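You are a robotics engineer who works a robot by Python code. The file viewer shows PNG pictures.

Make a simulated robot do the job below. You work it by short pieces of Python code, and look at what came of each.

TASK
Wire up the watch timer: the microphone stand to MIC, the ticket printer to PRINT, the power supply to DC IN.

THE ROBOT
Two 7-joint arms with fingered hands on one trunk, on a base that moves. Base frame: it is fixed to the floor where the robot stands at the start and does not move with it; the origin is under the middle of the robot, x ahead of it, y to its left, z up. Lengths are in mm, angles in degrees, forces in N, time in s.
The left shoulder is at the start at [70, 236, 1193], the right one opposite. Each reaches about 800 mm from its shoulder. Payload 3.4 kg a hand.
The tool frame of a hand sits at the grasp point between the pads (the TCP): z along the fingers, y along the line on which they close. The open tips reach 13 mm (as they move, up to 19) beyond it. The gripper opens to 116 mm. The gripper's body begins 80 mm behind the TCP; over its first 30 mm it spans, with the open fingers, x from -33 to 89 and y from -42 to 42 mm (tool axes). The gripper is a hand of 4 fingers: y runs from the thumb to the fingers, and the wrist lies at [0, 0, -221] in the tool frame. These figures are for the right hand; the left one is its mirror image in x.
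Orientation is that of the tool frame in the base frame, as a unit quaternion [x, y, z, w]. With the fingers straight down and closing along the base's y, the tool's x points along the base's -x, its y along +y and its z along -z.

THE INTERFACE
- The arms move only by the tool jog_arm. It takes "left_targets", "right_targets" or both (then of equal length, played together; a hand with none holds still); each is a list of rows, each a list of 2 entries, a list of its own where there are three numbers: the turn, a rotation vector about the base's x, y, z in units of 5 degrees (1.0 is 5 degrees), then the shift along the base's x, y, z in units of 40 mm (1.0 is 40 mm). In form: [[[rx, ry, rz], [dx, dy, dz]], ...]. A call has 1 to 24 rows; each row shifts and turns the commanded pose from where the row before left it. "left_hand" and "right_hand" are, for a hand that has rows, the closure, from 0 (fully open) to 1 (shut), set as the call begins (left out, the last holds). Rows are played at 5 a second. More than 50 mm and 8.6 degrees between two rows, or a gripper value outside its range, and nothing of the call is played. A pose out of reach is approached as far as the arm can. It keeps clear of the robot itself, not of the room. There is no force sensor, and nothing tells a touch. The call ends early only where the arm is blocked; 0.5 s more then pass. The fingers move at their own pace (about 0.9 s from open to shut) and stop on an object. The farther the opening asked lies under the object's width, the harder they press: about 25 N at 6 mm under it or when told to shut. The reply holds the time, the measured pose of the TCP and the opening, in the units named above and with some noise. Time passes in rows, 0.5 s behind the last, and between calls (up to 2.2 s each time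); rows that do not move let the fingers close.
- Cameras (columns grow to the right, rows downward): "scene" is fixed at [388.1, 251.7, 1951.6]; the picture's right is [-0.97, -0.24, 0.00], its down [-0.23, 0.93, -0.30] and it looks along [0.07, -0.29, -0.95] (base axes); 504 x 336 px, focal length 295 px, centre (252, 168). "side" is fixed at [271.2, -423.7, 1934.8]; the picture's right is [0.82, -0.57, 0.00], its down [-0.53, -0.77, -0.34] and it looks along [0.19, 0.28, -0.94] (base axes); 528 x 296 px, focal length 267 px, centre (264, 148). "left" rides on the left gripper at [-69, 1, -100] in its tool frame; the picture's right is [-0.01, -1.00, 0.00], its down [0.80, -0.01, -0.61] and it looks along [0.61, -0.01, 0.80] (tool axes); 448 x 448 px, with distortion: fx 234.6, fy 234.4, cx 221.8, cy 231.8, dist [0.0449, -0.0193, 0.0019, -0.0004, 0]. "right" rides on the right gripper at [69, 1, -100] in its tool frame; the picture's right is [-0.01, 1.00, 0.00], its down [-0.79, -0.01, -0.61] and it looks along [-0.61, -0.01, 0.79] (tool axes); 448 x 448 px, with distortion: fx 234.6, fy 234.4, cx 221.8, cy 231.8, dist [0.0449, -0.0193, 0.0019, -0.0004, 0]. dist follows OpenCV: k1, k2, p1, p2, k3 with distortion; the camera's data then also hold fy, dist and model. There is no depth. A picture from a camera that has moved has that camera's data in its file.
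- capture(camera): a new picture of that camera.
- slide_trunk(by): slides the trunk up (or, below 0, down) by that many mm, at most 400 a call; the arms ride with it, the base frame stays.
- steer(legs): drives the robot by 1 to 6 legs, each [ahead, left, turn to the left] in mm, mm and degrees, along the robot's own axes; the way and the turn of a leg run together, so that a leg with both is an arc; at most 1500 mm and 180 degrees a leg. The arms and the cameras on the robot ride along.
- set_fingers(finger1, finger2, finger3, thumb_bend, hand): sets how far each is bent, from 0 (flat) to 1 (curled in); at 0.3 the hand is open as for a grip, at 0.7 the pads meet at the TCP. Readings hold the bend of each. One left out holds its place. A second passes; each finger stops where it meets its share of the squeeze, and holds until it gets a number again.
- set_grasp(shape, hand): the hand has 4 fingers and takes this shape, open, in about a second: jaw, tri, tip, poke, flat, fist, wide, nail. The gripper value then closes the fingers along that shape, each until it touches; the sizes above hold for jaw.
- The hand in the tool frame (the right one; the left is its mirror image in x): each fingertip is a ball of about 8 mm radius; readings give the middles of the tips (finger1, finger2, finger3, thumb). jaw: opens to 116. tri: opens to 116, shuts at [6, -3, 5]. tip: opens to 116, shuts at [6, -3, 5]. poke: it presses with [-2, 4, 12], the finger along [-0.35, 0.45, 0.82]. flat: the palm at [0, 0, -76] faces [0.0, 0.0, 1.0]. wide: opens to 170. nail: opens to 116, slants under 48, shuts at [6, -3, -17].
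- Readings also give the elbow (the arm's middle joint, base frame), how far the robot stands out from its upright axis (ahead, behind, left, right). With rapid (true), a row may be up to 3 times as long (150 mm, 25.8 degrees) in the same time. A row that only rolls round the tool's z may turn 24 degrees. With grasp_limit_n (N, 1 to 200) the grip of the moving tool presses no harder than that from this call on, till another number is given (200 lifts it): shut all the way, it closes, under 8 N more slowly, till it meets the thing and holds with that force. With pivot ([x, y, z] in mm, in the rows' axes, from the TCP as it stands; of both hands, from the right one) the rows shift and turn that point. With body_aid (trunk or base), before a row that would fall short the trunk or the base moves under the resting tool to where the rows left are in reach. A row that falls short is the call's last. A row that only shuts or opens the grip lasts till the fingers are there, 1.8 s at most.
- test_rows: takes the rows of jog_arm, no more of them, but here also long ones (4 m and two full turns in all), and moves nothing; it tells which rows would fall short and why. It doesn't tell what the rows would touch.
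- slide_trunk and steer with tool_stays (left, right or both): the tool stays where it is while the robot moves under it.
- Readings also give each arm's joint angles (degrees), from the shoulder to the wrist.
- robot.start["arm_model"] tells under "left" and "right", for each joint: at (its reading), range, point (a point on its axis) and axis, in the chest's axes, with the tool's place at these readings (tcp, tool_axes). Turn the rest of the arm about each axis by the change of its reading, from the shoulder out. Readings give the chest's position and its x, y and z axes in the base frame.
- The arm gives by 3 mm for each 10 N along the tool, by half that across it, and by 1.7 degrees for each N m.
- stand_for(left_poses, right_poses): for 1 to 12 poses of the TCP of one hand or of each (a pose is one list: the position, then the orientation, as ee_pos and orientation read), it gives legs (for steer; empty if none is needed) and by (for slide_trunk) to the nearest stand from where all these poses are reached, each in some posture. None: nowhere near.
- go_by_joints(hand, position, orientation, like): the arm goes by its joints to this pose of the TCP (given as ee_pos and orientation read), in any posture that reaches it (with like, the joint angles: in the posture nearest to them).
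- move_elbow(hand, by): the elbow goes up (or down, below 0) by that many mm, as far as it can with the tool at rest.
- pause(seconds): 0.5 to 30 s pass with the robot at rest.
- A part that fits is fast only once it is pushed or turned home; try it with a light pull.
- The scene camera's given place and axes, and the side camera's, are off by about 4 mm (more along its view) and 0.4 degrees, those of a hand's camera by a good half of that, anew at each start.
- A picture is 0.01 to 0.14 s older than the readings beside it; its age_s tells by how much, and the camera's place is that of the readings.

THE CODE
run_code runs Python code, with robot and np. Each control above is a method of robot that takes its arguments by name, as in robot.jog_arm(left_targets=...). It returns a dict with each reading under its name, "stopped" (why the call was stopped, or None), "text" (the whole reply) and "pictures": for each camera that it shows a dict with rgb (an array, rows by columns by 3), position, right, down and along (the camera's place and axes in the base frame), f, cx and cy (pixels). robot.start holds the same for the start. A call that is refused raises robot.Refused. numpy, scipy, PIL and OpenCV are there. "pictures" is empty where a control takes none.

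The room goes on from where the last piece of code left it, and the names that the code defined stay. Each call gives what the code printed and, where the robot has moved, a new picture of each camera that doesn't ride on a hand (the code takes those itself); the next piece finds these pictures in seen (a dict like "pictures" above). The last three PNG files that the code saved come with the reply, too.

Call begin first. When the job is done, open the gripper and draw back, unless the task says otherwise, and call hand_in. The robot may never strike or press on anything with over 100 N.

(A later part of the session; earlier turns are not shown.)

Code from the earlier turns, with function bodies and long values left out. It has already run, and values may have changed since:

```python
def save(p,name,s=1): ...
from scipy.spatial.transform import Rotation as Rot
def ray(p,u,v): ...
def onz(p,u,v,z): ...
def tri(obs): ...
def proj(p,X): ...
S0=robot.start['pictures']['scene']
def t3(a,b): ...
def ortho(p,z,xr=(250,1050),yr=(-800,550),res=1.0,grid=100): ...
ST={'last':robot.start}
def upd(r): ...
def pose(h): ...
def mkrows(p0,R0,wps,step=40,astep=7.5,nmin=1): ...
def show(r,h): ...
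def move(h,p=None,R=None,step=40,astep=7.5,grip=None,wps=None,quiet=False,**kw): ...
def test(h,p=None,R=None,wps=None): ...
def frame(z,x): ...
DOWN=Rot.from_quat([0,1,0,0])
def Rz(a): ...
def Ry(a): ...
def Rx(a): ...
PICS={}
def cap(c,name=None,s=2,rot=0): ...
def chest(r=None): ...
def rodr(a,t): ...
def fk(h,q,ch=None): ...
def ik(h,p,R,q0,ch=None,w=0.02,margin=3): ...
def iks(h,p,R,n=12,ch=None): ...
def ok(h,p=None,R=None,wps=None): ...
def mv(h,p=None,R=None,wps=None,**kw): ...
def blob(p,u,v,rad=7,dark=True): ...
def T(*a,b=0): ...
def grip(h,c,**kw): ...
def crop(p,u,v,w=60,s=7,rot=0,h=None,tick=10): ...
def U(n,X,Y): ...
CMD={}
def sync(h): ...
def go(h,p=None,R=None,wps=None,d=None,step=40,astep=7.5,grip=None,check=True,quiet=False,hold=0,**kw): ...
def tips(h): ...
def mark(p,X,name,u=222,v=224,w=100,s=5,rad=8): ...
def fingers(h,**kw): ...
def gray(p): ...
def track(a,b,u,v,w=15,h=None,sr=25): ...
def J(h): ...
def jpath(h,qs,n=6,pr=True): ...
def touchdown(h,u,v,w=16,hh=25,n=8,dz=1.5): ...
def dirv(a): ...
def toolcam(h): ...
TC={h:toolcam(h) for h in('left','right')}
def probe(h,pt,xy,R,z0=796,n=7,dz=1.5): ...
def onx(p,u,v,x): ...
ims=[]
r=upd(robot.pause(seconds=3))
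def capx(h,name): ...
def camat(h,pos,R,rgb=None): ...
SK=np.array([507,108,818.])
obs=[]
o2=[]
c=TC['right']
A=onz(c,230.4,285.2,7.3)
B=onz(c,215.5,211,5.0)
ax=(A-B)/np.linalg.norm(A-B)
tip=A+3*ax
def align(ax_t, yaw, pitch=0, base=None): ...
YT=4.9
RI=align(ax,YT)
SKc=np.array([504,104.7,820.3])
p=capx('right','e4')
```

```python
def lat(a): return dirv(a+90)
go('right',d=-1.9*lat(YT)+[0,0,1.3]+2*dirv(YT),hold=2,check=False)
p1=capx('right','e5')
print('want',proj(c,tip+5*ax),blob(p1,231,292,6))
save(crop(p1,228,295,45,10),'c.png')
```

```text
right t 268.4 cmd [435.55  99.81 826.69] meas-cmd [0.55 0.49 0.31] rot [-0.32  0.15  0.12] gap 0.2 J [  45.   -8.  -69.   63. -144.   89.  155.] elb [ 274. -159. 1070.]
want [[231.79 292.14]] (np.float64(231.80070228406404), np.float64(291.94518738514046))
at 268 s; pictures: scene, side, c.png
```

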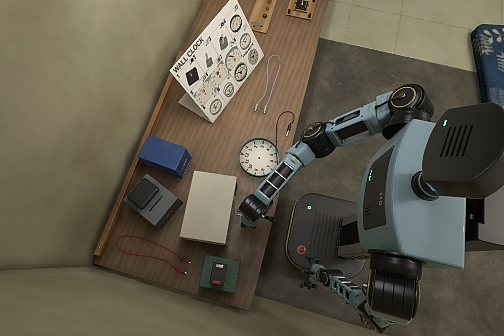

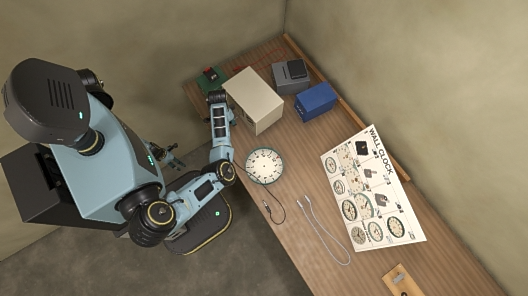

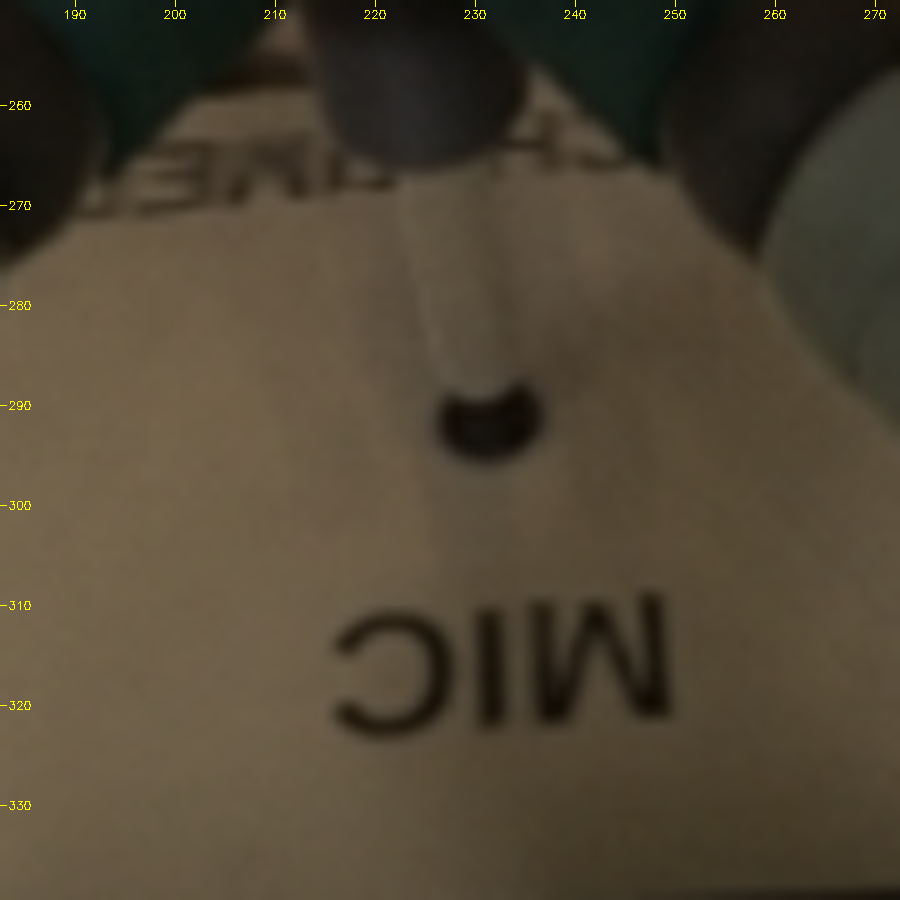

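```python
ims=[]
for i in range(4):
    go('right',d=2.5*dirv(YT),hold=2,check=False)
    p=cap('right');ims.append(p);t=track(p1,p,232,316,22,11);b=track(p1,p,224,258,12,12);print('label',t[0],'plug',b[0])
    if np.abs(b[0]).max()>1.2:break
save(np.hstack([crop(p,228,280,28,7,h=50) for p in ims]),'c.png')
```

```text
right t 269.0 cmd [438.04 100.02 826.69] meas-cmd [ 0.36  1.48 -0.09] rot [-0.32  0.15  0.12] gap 0.2 J [  45.   -9.  -69.   62. -143.   89.  155.] elb [ 273. -158. 1074.]
label [ 0.35 -1.72] plug [ 0.11 -0.63]
right t 269.8 cmd [440.53 100.23 826.69] meas-cmd [0.57 0.17 0.21] rot [-0.32  0.15  0.12] gap 0.2 J [  46.   -9.  -68.   61. -143.   88.  155.] elb [ 271. -159. 1076.]
label [ 0.28 -3.12] plug [ 0.3  -0.04]
right t 270.4 cmd [443.02 100.45 826.69] meas-cmd [ 0.48  1.15 -0.09] rot [-0.21 -0.2   0.24] gap 0.2 J [  46.   -9.  -68.   61. -143.   88.  154.] elb [ 274. -156. 1078.]
label [-0.45 -6.24] plug [0.39 0.83]
right t 271.1 cmd [445.51 100.66 826.69] meas-cmd [0.69 1.24 0.01] rot [-0.32  0.03  0.24] gap 0.2 J [  46.  -10.  -68.   60. -143.   88.  154.] elb [ 277. -156. 1078.]
label [-0.84 -8.64] plug [0.45 0.48]
at 271 s; pictures: scene, side, c.png
```

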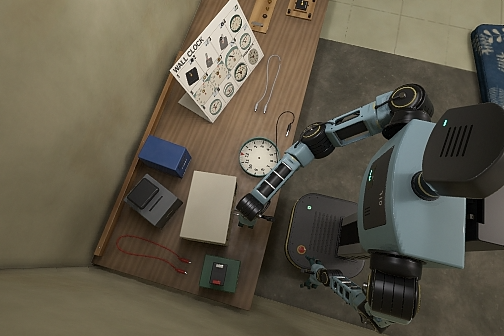

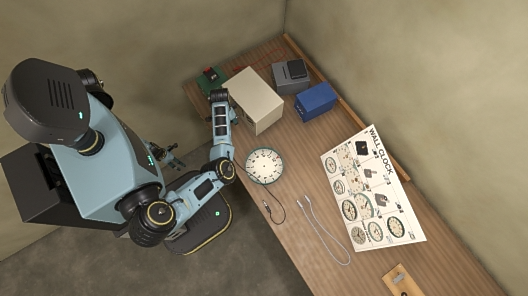

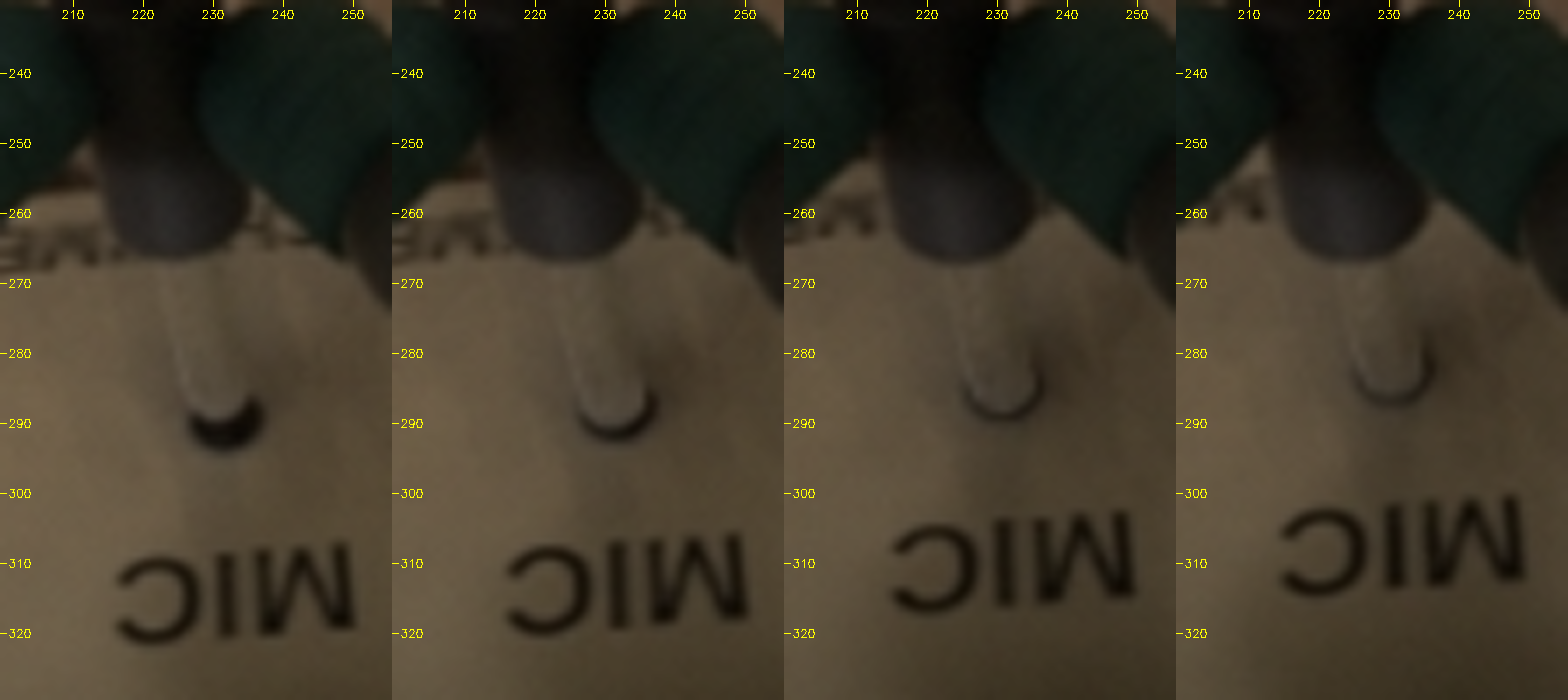

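```python
ims=[];pp=p
for i in range(4):
    go('right',d=3.5*dirv(YT),hold=2,check=False)
    p=cap('right');ims.append(p);t=track(pp,p,231,307-3*i,22,11);b=track(p1,p,224,252,9,12);print('label',t[0],'plug',b[0],ST['last']['right_fingertips'][1:3]);pp=p
    if np.abs(b[0]).max()>2.5:break
save(np.hstack([crop(p,226,260,28,7,h=60) for p in ims]),'c.png')
```

```text
right t 271.8 cmd [449.   100.96 826.69] meas-cmd [-1.    1.54  0.11] rot [-0.32  0.03  0.24] gap 0.2 J [  47.  -10.  -68.   58. -143.   88.  153.] elb [ 275. -152. 1080.]
label [-1.27 -2.77] plug [-0.24  0.2 ] [[-18.7, 10.7, 4.2], [-19.2, -11.5, 5.7]]
right t 272.6 cmd [452.49 101.26 826.69] meas-cmd [1.11 1.24 0.81] rot [-0.43  0.15  0.24] gap 0.2 J [  47.  -11.  -68.   57. -143.   87.  153.] elb [ 275. -150. 1083.]
label [-0.6  -3.83] plug [-0.13  0.21] [[-18.7, 10.7, 4.2], [-19.2, -11.5, 5.7]]
right t 273.3 cmd [455.98 101.56 826.69] meas-cmd [-0.28  2.54  1.21] rot [-0.43  0.15  0.24] gap 0.2 J [  48.  -11.  -68.   56. -143.   87.  152.] elb [ 280. -148. 1085.]
label [-0.84 -1.82] plug [-0.08  0.68] [[-18.7, 10.7, 4.2], [-19.2, -11.5, 5.7]]
right t 274.0 cmd [459.46 101.86 826.69] meas-cmd [-2.16  1.24  1.01] rot [-0.55  0.15  0.23] gap 0.2 J [  48.  -12.  -68.   54. -142.   86.  152.] elb [ 279. -145. 1087.]
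label [-0.34 -3.98] plug [-0.18  0.25] [[-18.7, 10.7, 4.2], [-19.2, -11.5, 5.7]]
at 274 s; pictures: scene, side, c.png
```

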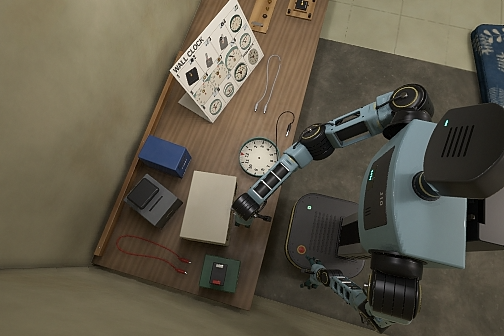

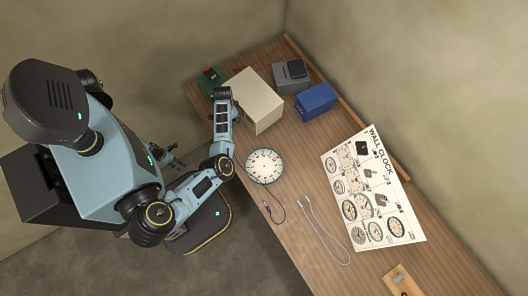

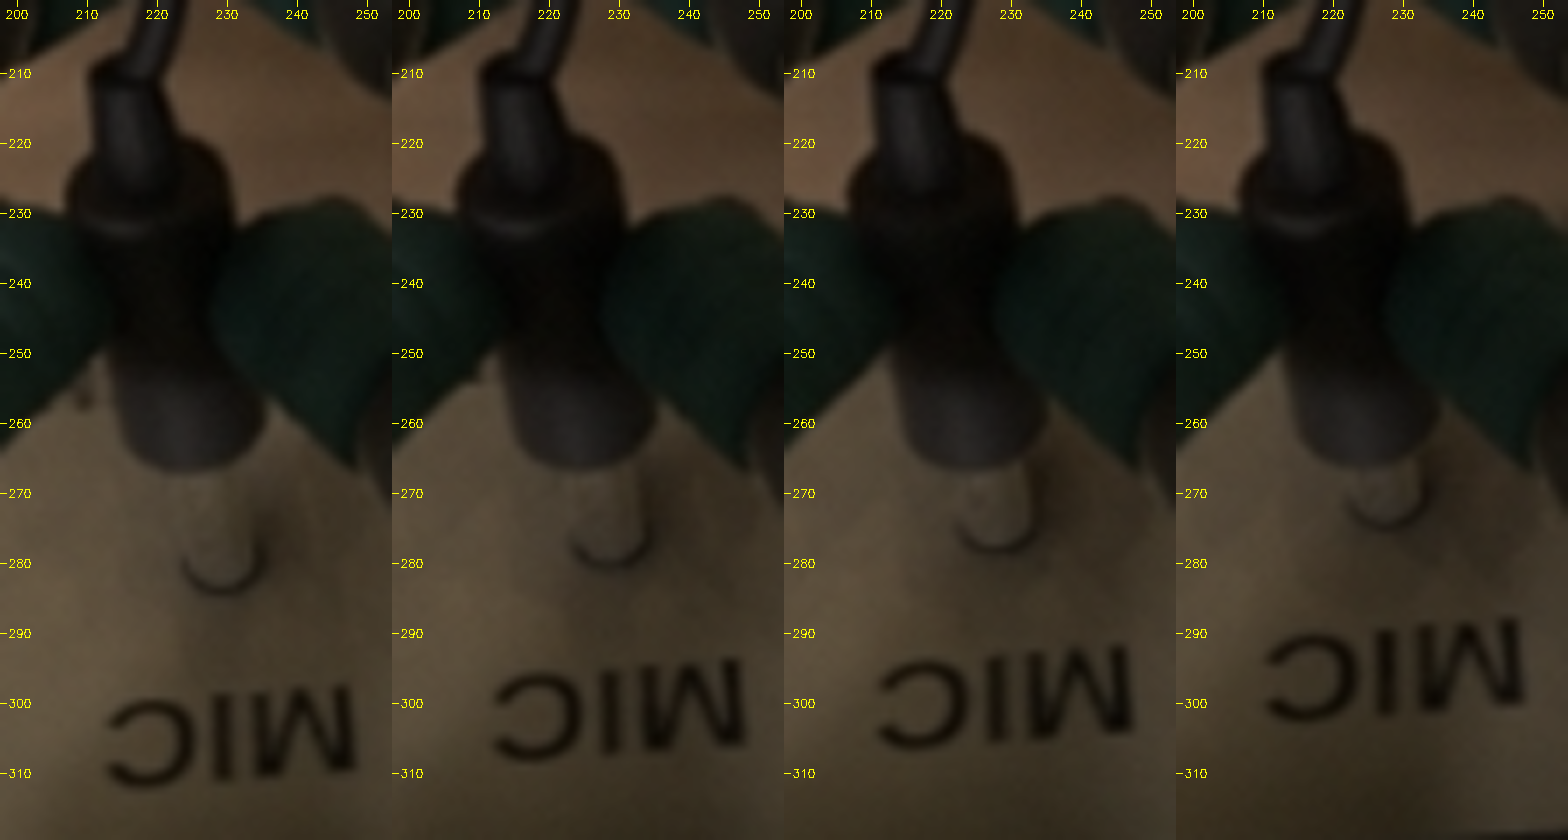

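```python
PF=np.array([-19,0,5.])
pinch=CMD['right'][0]+CMD['right'][1].apply(PF);print(pinch)
grip('right',0.74,grasp_limit_n=200)
p0=cap('right')
R2=Rz(YT)*Ry(-10)*DOWN
pin2=pinch+[0,0,-1.5]-1.0*dirv(YT)
go('right',pin2-R2.apply(PF),R2,step=5,astep=3,hold=2)
p1=capx('right','e6')
save(np.hstack([crop(p,222,245,60,5,h=80) for p in (p0,p1)]),'c.png')
```

```text
[478.61 100.9  822.39]
right grip 0.74 gap 31.6 [0.6, 0.6, 0.59, 0.59] [[19.2, 23.0, 5.4], [-19.7, 23.4, 4.7], [-18.9, -22.7, 3.6], [18.1, -22.6, 3.5]]
right t 276.3 cmd [458.1   99.15 822.51] meas-cmd [1.4  1.95 0.49] rot [ 0.02  0.47 -0.07] gap 31.5 J [  46.   -6.  -72.   65. -147.   84.  151.] elb [ 275. -169. 1072.]
at 276 s; pictures: scene, side, c.png
```

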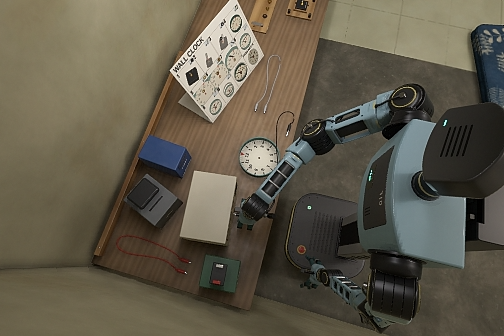

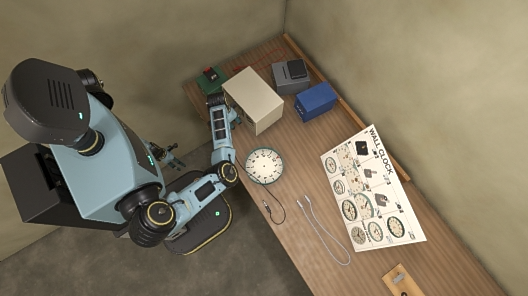

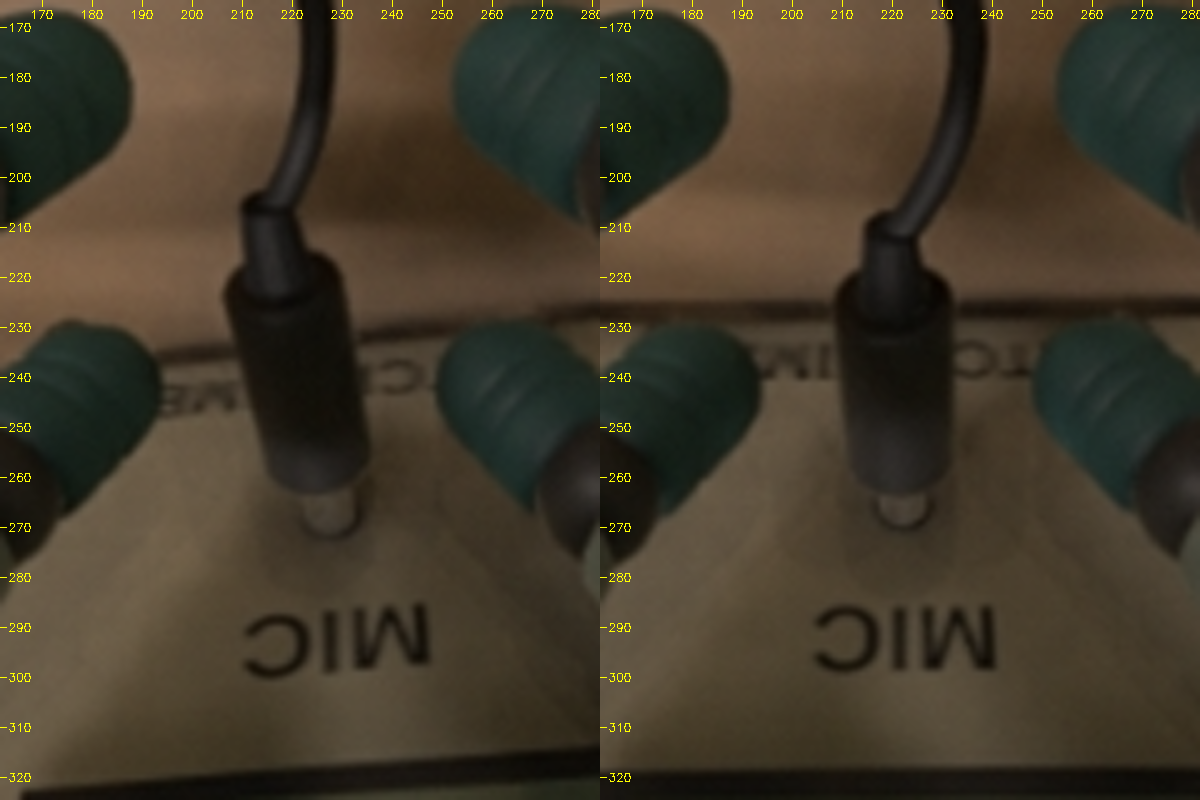

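```python
go('right',d=-1.5*dirv(YT),hold=0,check=False,quiet=True,grasp_limit_n=20)
fingers('right',finger2=0.72,finger3=0.72)
p1=cap('right');ims=[p1];pp=p1
for i in range(4):
    go('right',d=3.5*dirv(YT),hold=2,check=False)
    p=cap('right');ims.append(p);t=track(pp,p,222,293-3*i,22,11);b=track(p1,p,220,222,11,14);print('label',t[0],'plug',b[0],ST['last']['right_fingertips'][1:3]);pp=p
    if np.abs(b[0]).max()>3:break
save(np.hstack([crop(p,222,250,26,6,h=60) for p in ims]),'c.png')
```

```text
right gap 31.5 [0.6, 0.67, 0.66, 0.59] [[19.2, 23.0, 5.4], [-19.1, 11.5, 5.4], [-18.8, -12.4, 4.7], [18.1, -22.6, 3.5]]
right t 278.4 cmd [460.1   99.32 822.51] meas-cmd [-1.6   0.88  1.19] rot [ 0.02  0.47 -0.07] gap 31.5 J [  46.   -6.  -72.   65. -147.   83.  150.] elb [ 275. -171. 1076.]
label [ 0.29 -1.07] plug [ 0.85 -2.02] [[-18.4, 13.9, 6.4], [-18.8, -12.4, 4.7]]
right t 279.1 cmd [463.58  99.62 822.51] meas-cmd [-0.58  0.58  0.89] rot [ 0.02  0.47 -0.07] gap 31.5 J [  46.   -7.  -72.   64. -147.   83.  150.] elb [ 276. -168. 1076.]
label [-0.02 -2.92] plug [ 0.67 -6.92] [[-18.4, 13.9, 6.4], [-18.8, -12.4, 4.7]]
at 279 s; pictures: scene, side, c.png
```

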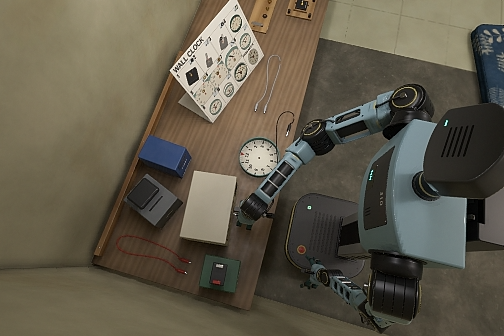

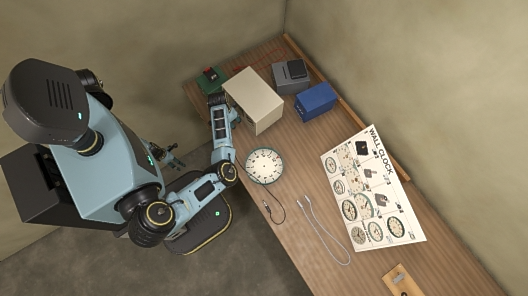

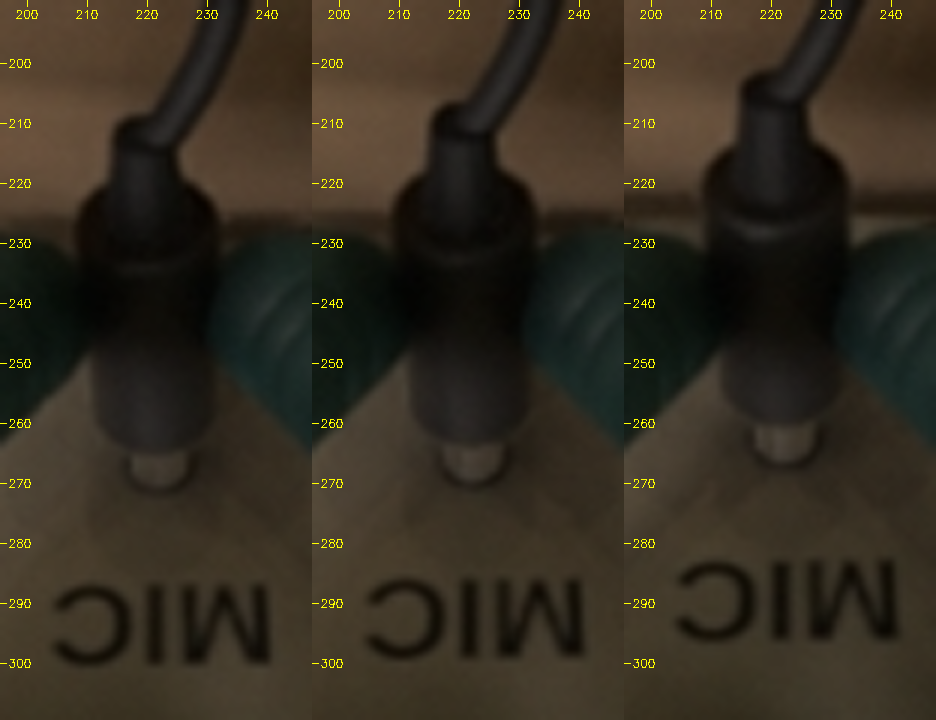

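```python
PFm=onz(TC['right'],221.5,241.5,4.2);print(PFm)
grip('right',0.76,grasp_limit_n=200)
p=capx('right','e7')
cm=camat('right',*p['meas'])
print('rear',onz(cm,221,218,821.2),'hole',onz(cm,222.5,261,821.2),'pinch',p['meas'][0]+p['meas'][1].apply(PFm),'cmd pinch',p['cmd'][0]+p['cmd'][1].apply(PFm))
save(crop(p,222,240,50,8),'c.png')
```

```text
[-18.   -0.3   4.2]
right grip 0.76 gap 22.0 [0.6, 0.65, 0.65, 0.6] [[18.4, 21.7, 5.2], [-18.9, 15.1, 5.1], [-19.0, -14.1, 6.2], [18.7, -22.2, 3.9]]
rear [467.67 100.88 821.2 ] hole [506.07 104.54 821.2 ] pinch [484.71 102.36 822.94] cmd pinch [482.   100.89 821.5 ]
at 280 s; pictures: scene, side, c.png
```

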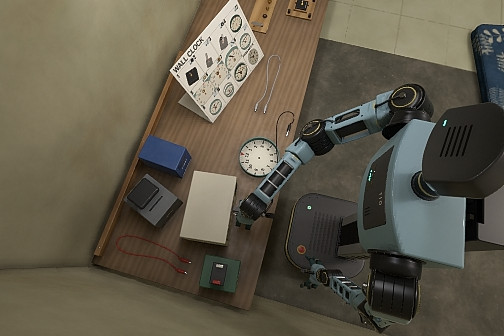

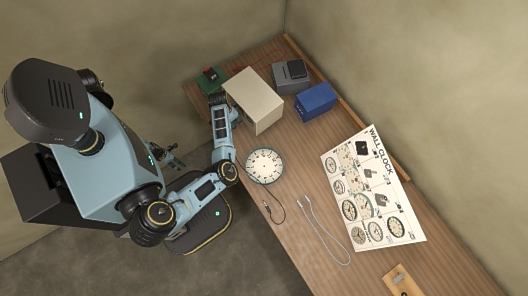

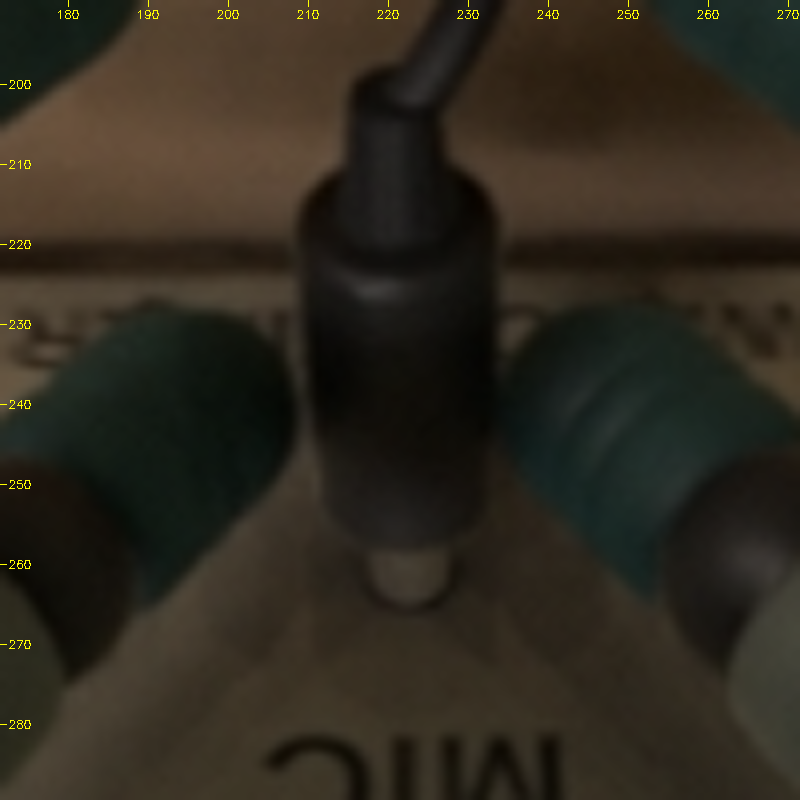

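```python
r=upd(robot.pause(seconds=1));print(r['right_fingertips'])
go('right',d=-25.5*dirv(YT)+[0,0,-0.7],step=10,hold=2,check=False)
p0=cap('right')
grip('right',1.0,grasp_limit_n=25);r=upd(robot.pause(seconds=1));print(r['right_fingertips'])
p1=cap('right');ims=[p0,p1];pp=p1
def labelv(p,ref):
    return track(ref,p,222,312,22,11,sr=40)[0]
for i in range(3):
    go('right',d=3*dirv(YT),hold=2,check=False)
    p=cap('right');ims.append(p);print('label',labelv(p,p1),ST['last']['right_fingertips'][1:3])
save(np.hstack([crop(p,222,270,26,6,h=65) for p in ims]),'c.png')
```

```text
[[18.4, 21.7, 5.2], [-18.9, 15.1, 5.1], [-19.0, -14.1, 6.2], [18.7, -22.2, 3.9]]
right t 282.4 cmd [438.18  97.44 821.81] meas-cmd [3.22 1.46 0.59] rot [ 0.02  0.36 -0.07] gap 28.4 J [  44.   -4.  -74.   70. -148.   85.  153.] elb [ 271. -181. 1062.]
right grip 1.0 gap 0.0 [0.7, 0.69, 0.7, 0.7] [[19.6, 6.1, 6.3], [-19.7, 8.7, 4.7], [-18.4, -8.8, 3.8], [17.9, -4.4, 5.5]]
[[19.6, 6.1, 6.3], [-18.7, 8.2, 4.5], [-19.8, -8.4, 3.9], [17.8, -2.6, 4.1]]
right t 286.2 cmd [441.17  97.69 821.81] meas-cmd [-0.27  1.11  0.39] rot [ 0.02  0.47 -0.07] gap 0.0 J [  44.   -4.  -73.   70. -148.   85.  153.] elb [ 272. -177. 1066.]
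label [-0.61 -1.06] [[-18.7, 8.2, 4.5], [-19.8, -8.4, 3.9]]
right t 286.9 cmd [444.16  97.95 821.81] meas-cmd [-2.06  1.65  0.39] rot [-0.1   0.58 -0.08] gap 0.0 J [  44.   -5.  -73.   69. -148.   85.  153.] elb [ 271. -177. 1066.]
label [-1.57 -1.02] [[-18.7, 8.2, 4.5], [-19.8, -8.4, 3.9]]
right t 287.7 cmd [447.15  98.21 821.81] meas-cmd [-1.05  1.59  1.59] rot [ 0.01  0.59 -0.07] gap 0.0 J [  45.   -5.  -73.   68. -147.   85.  152.] elb [ 275. -174. 1067.]
label [-1.36 -3.81] [[-18.7, 8.2, 4.5], [-19.8, -8.4, 3.9]]
at 288 s; pictures: scene, side, c.png
```

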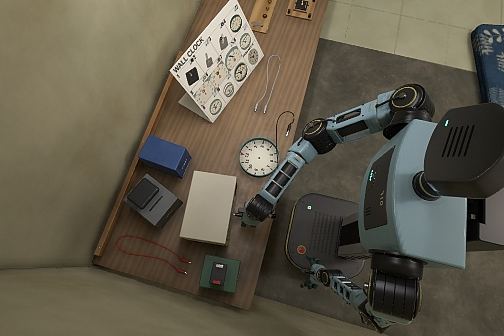

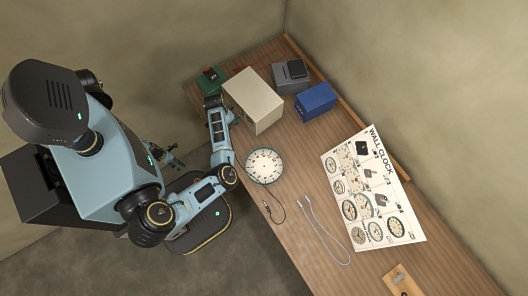

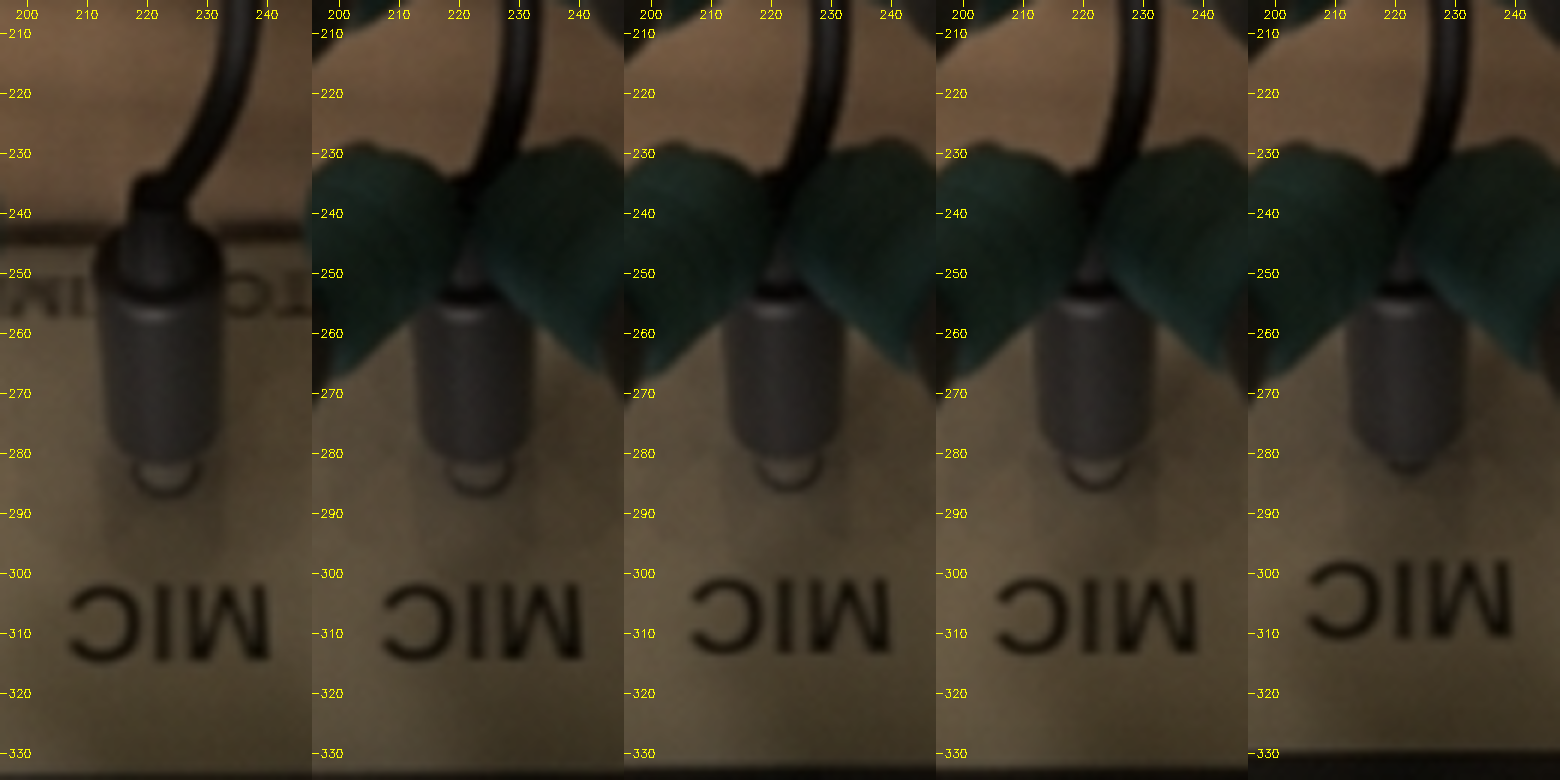

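```python
ims=[p]
for i in range(3):
    go('right',d=2.5*dirv(YT),hold=2,check=False)
    p=cap('right');ims.append(p);print('label',labelv(p,p1),'edge',track(p1,p,222,40,60,35)[0],ST['last']['right_fingertips'][1:3])
save(np.hstack([crop(p,222,270,26,6,h=65) for p in ims]),'c.png')
s=cap('scene');print('timer',track(S0,s,196,174,8),track(S0,s,184,236,8))
```

```text
right t 288.3 cmd [449.64  98.42 821.81] meas-cmd [-1.34  0.98  0.69] rot [ 0.02  0.47 -0.07] gap 0.0 J [  45.   -6.  -73.   67. -147.   84.  152.] elb [ 273. -174. 1070.]
label [-1.81 -5.4 ] edge [-2.39 -5.  ] [[-18.7, 8.2, 4.5], [-19.8, -8.4, 3.9]]
right t 289.0 cmd [452.13  98.63 821.81] meas-cmd [-1.73  2.37  1.19] rot [ 0.02  0.47 -0.07] gap 0.0 J [  45.   -6.  -73.   67. -147.   84.  152.] elb [ 275. -172. 1069.]
label [-1.   -7.12] edge [-2.37 -5.  ] [[-18.7, 8.2, 4.5], [-19.8, -8.4, 3.9]]
right t 289.7 cmd [454.62  98.85 821.81] meas-cmd [-1.92  1.05  1.19] rot [ 0.02  0.47 -0.07] gap 0.0 J [  45.   -6.  -73.   66. -147.   84.  151.] elb [ 275. -172. 1070.]
label [-0.8  -8.88] edge [-3.23 -5.  ] [[-18.7, 8.2, 4.5], [-19.8, -8.4, 3.9]]
timer (array([-0.02, -0.01]), np.float32(0.99946254)) (array([ 0.02, -0.02]), np.float32(0.99905926))
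at 290 s; pictures: scene, side, c.png
```

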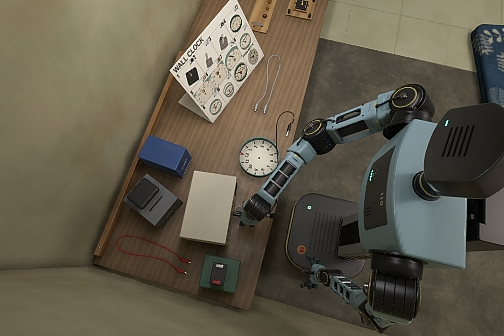

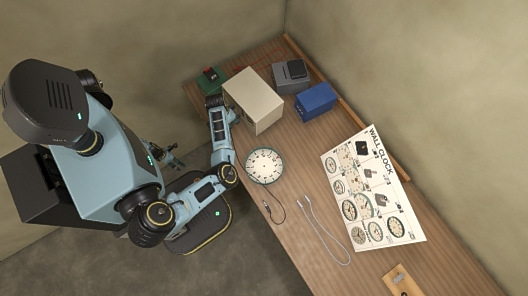

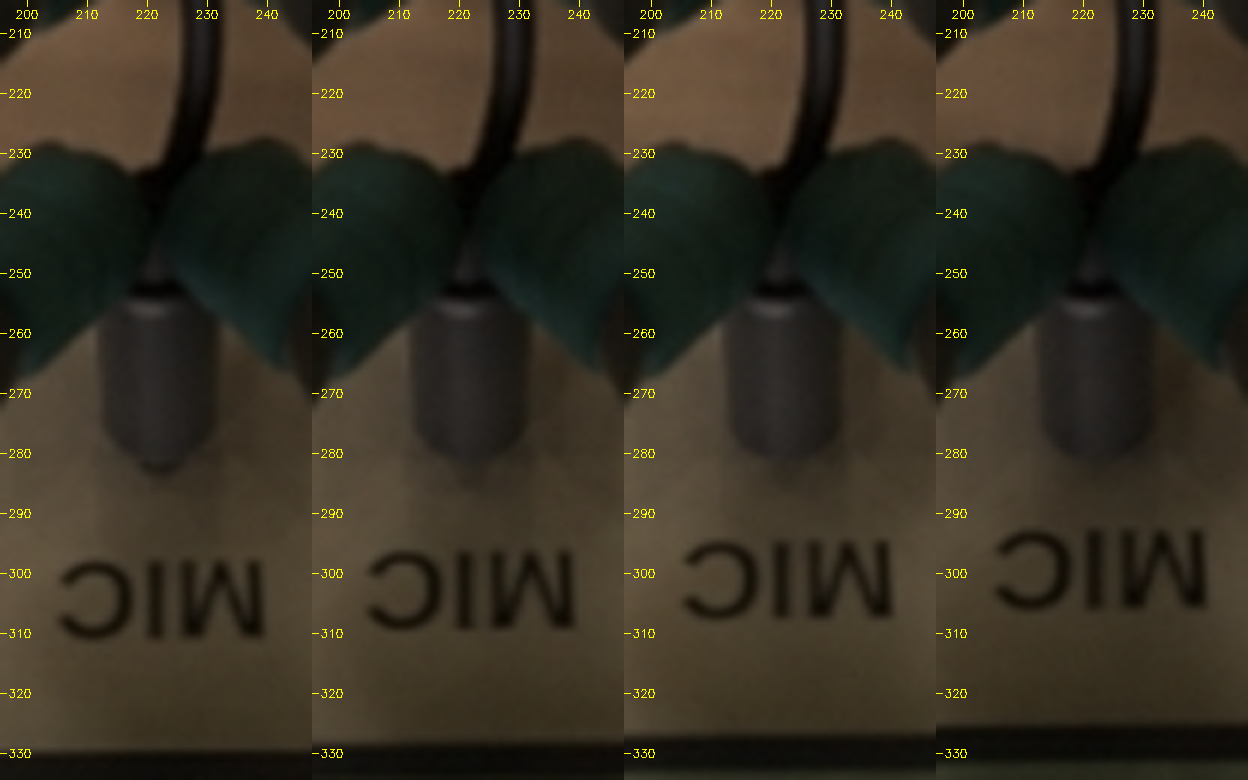

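```python
ims=[p];last=labelv(p,p1)[1]
for i in range(3):
    go('right',d=2*dirv(YT),hold=2,check=False)
    p=cap('right');ims.append(p);l=labelv(p,p1);print('label',l,ST['last']['right_fingertips'][1:3])
    if last-l[1]<0.5 and i>0:break
    last=l[1]
save(np.hstack([crop(p,222,270,26,6,h=65) for p in ims]),'c.png')
s=cap('scene');print('timer',track(S0,s,196,174,8),track(S0,s,184,236,8))
```

```text
right t 290.4 cmd [456.61  99.02 821.81] meas-cmd [-5.11 -0.22  0.59] rot [ 0.01  0.59 -0.07] gap 0.0 J [  46.   -6.  -73.   66. -147.   84.  151.] elb [ 273. -170. 1071.]
label [-1.73 -9.61] [[-18.7, 8.2, 4.5], [-19.8, -8.4, 3.9]]
right t 291.3 cmd [458.6   99.19 821.81] meas-cmd [-6.7  -0.49  0.89] rot [-0.01  0.59  0.16] gap 0.0 J [  46.   -6.  -72.   65. -147.   84.  151.] elb [ 275. -167. 1072.]
label [ -1.61 -10.24] [[-18.7, 8.2, 4.5], [-19.8, -8.4, 3.9]]
right t 292.0 cmd [460.6   99.36 821.81] meas-cmd [-6.1   2.34  2.59] rot [-0.    0.7   0.05] gap 0.0 J [  46.   -6.  -72.   65. -147.   84.  151.] elb [ 279. -169. 1072.]
label [ -1.95 -11.11] [[-19.4, 7.5, 4.2], [-19.8, -8.4, 3.9]]
timer (array([-0.03, -0.01]), np.float32(0.9994482)) (array([ 0.04, -0.01]), np.float32(0.999032))
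at 292 s; pictures: scene, side, c.png
```

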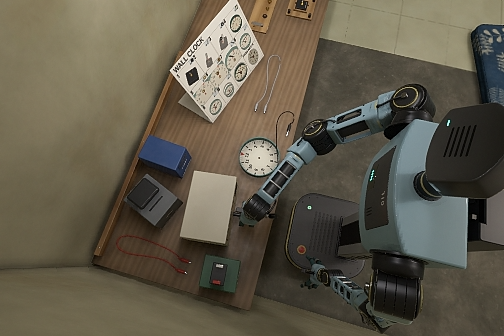

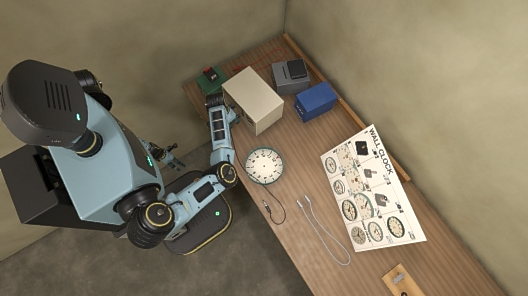

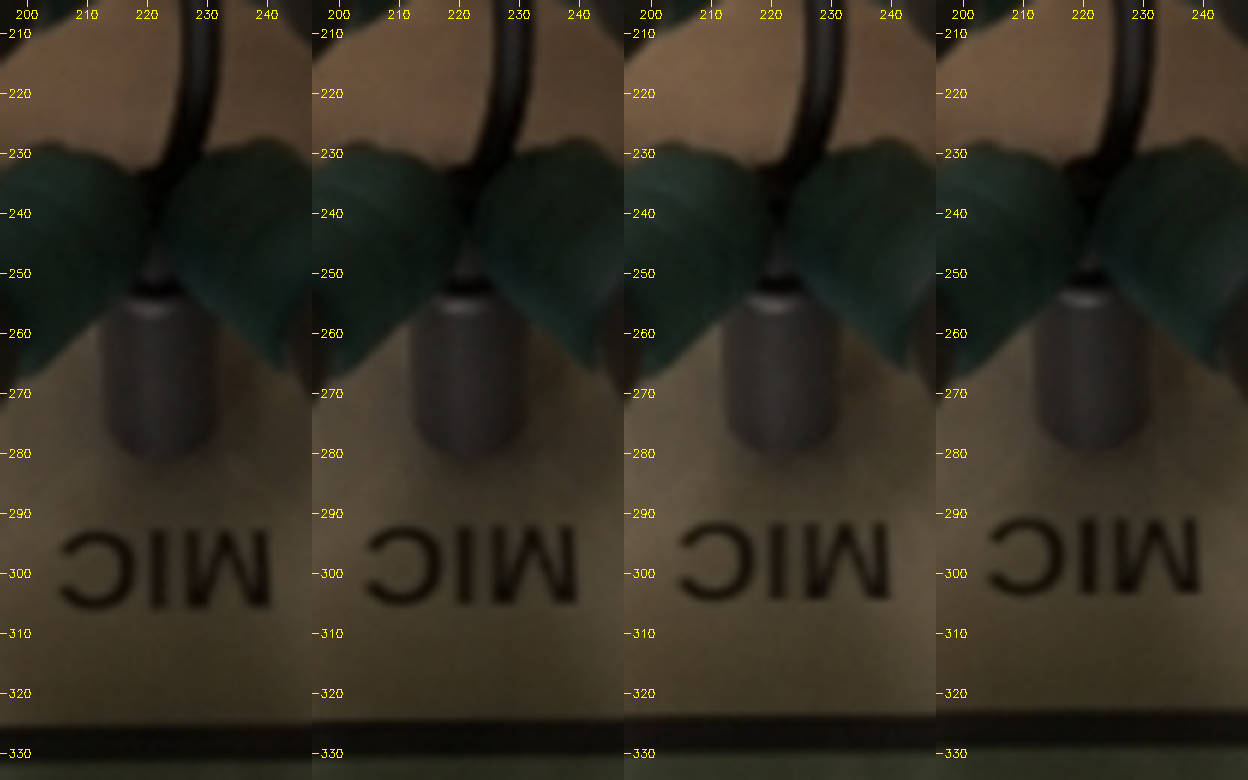

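```python
go('right',d=-8*dirv(YT),hold=1,check=False)
grip('right',0.6,grasp_limit_n=200);r=upd(robot.pause(seconds=0.5));print(r['right_fingertips'])
go('right',d=[-15,0,45],step=15)
go('right',[425,62,850],Rz(65)*DOWN,step=20,hold=2)
p=capx('right','e8');u,v=proj(p,[495,105,821])[0]
save(crop(p,u,v,50,8),'c.png');save(np.rot90(p['rgb'],2).copy(),'e8.png',2)
```

```text
right t 292.6 cmd [452.62  98.68 821.81] meas-cmd [2.38 2.82 2.79] rot [0.02 0.24 0.05] gap 0.0 J [  46.   -6.  -73.   67. -147.   84.  151.] elb [ 274. -174. 1069.]
right grip 0.6 gap 46.9 [0.54, 0.54, 0.54, 0.54] [[19.4, 31.2, 5.0], [-18.8, 32.2, 4.8], [-19.0, -32.4, 5.2], [18.3, -31.3, 5.0]]
[[19.4, 31.2, 5.0], [-18.8, 32.2, 4.8], [-19.0, -32.4, 5.2], [18.3, -31.3, 5.0]]
right t 295.8 cmd [437.62  98.68 866.81] meas-cmd [0.78 0.42 1.89] rot [ 0.03  0.24 -0.06] gap 46.9 J [  47.   -3.  -71.   77. -146.   92.  155.] elb [ 279. -183. 1074.]
right t 298.1 cmd [425.  62. 850.] meas-cmd [2.  0.5 0.9] rot [-0.32 -0.34  0.35] gap 46.9 J [  54.    3.  -79.   77. -128.   90.   95.] elb [ 300. -213. 1090.]
at 298 s; pictures: scene, side, c.png, e8.png
```

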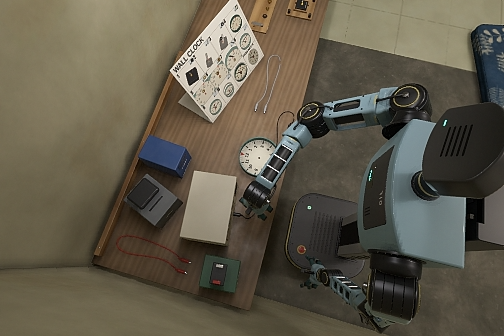

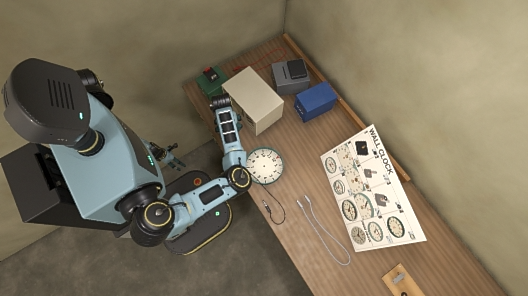

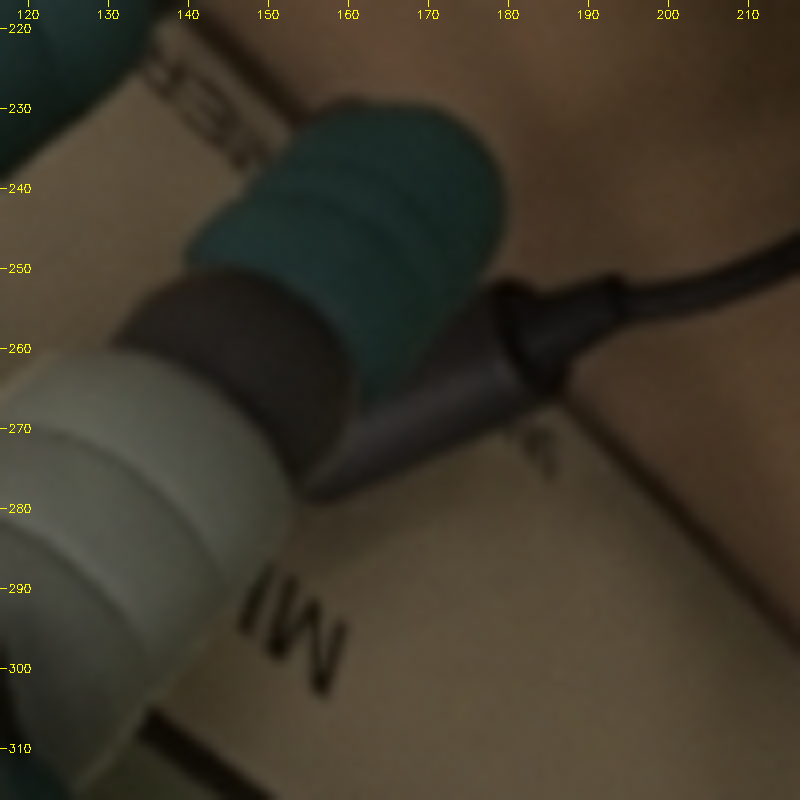

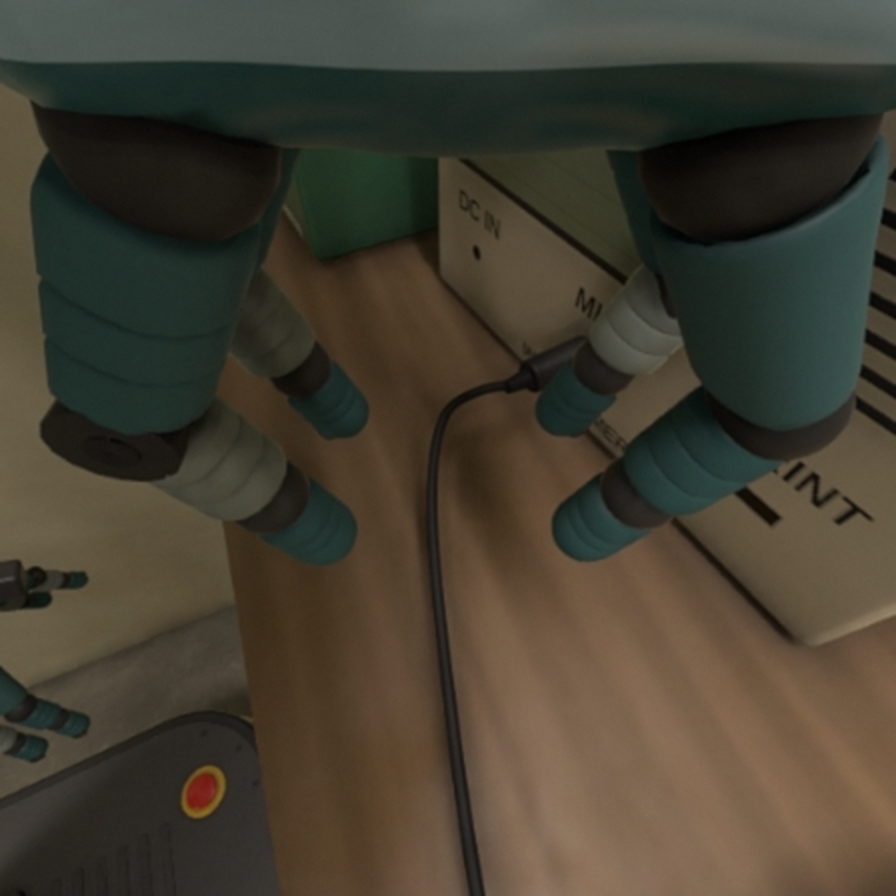

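```python
go('right',[465,20,880],Rz(75)*DOWN,step=20,hold=2,grip=0.3)
p=capx('right','e9');u,v=proj(p,[495,105,821])[0]
save(crop(p,u,v,40,10),'c.png')
go('right',[400,-200,900],Rz(95)*DOWN,step=35)
go('right',[385,-340,860],Rz(95)*DOWN,step=35,hold=2)
p=capx('right','f1');save(np.rot90(p['rgb'],2).copy(),'f1.png',2)
save(ortho(p,788.5,(320,470),(-420,-230),0.25,10),'o1.png')
```

```text
right t 299.9 cmd [465.  20. 880.] meas-cmd [-2.4  1.3  0.7] rot [-0.32 -0.53 -0.11] gap 81.1 J [  58.   10.  -76.   79. -123.   91.   81.] elb [ 313. -246. 1112.]
right t 302.8 cmd [ 400. -200.  900.] meas-cmd [1.4 0.2 0.6] rot [0.08 0.08 0.27] gap 81.1 J [  51.   57.  -71.  118. -115.   87.   53.] elb [ 214. -440. 1153.]
right t 304.4 cmd [ 385. -340.  860.] meas-cmd [-0.1 -0.8  2.4] rot [ 0.25 -0.07  0.27] gap 81.1 J [  43.   78.  -70.  113. -110.   70.   32.] elb [ 142. -488. 1196.]
at 304 s; pictures: scene, side, c.png, f1.png, o1.png
```

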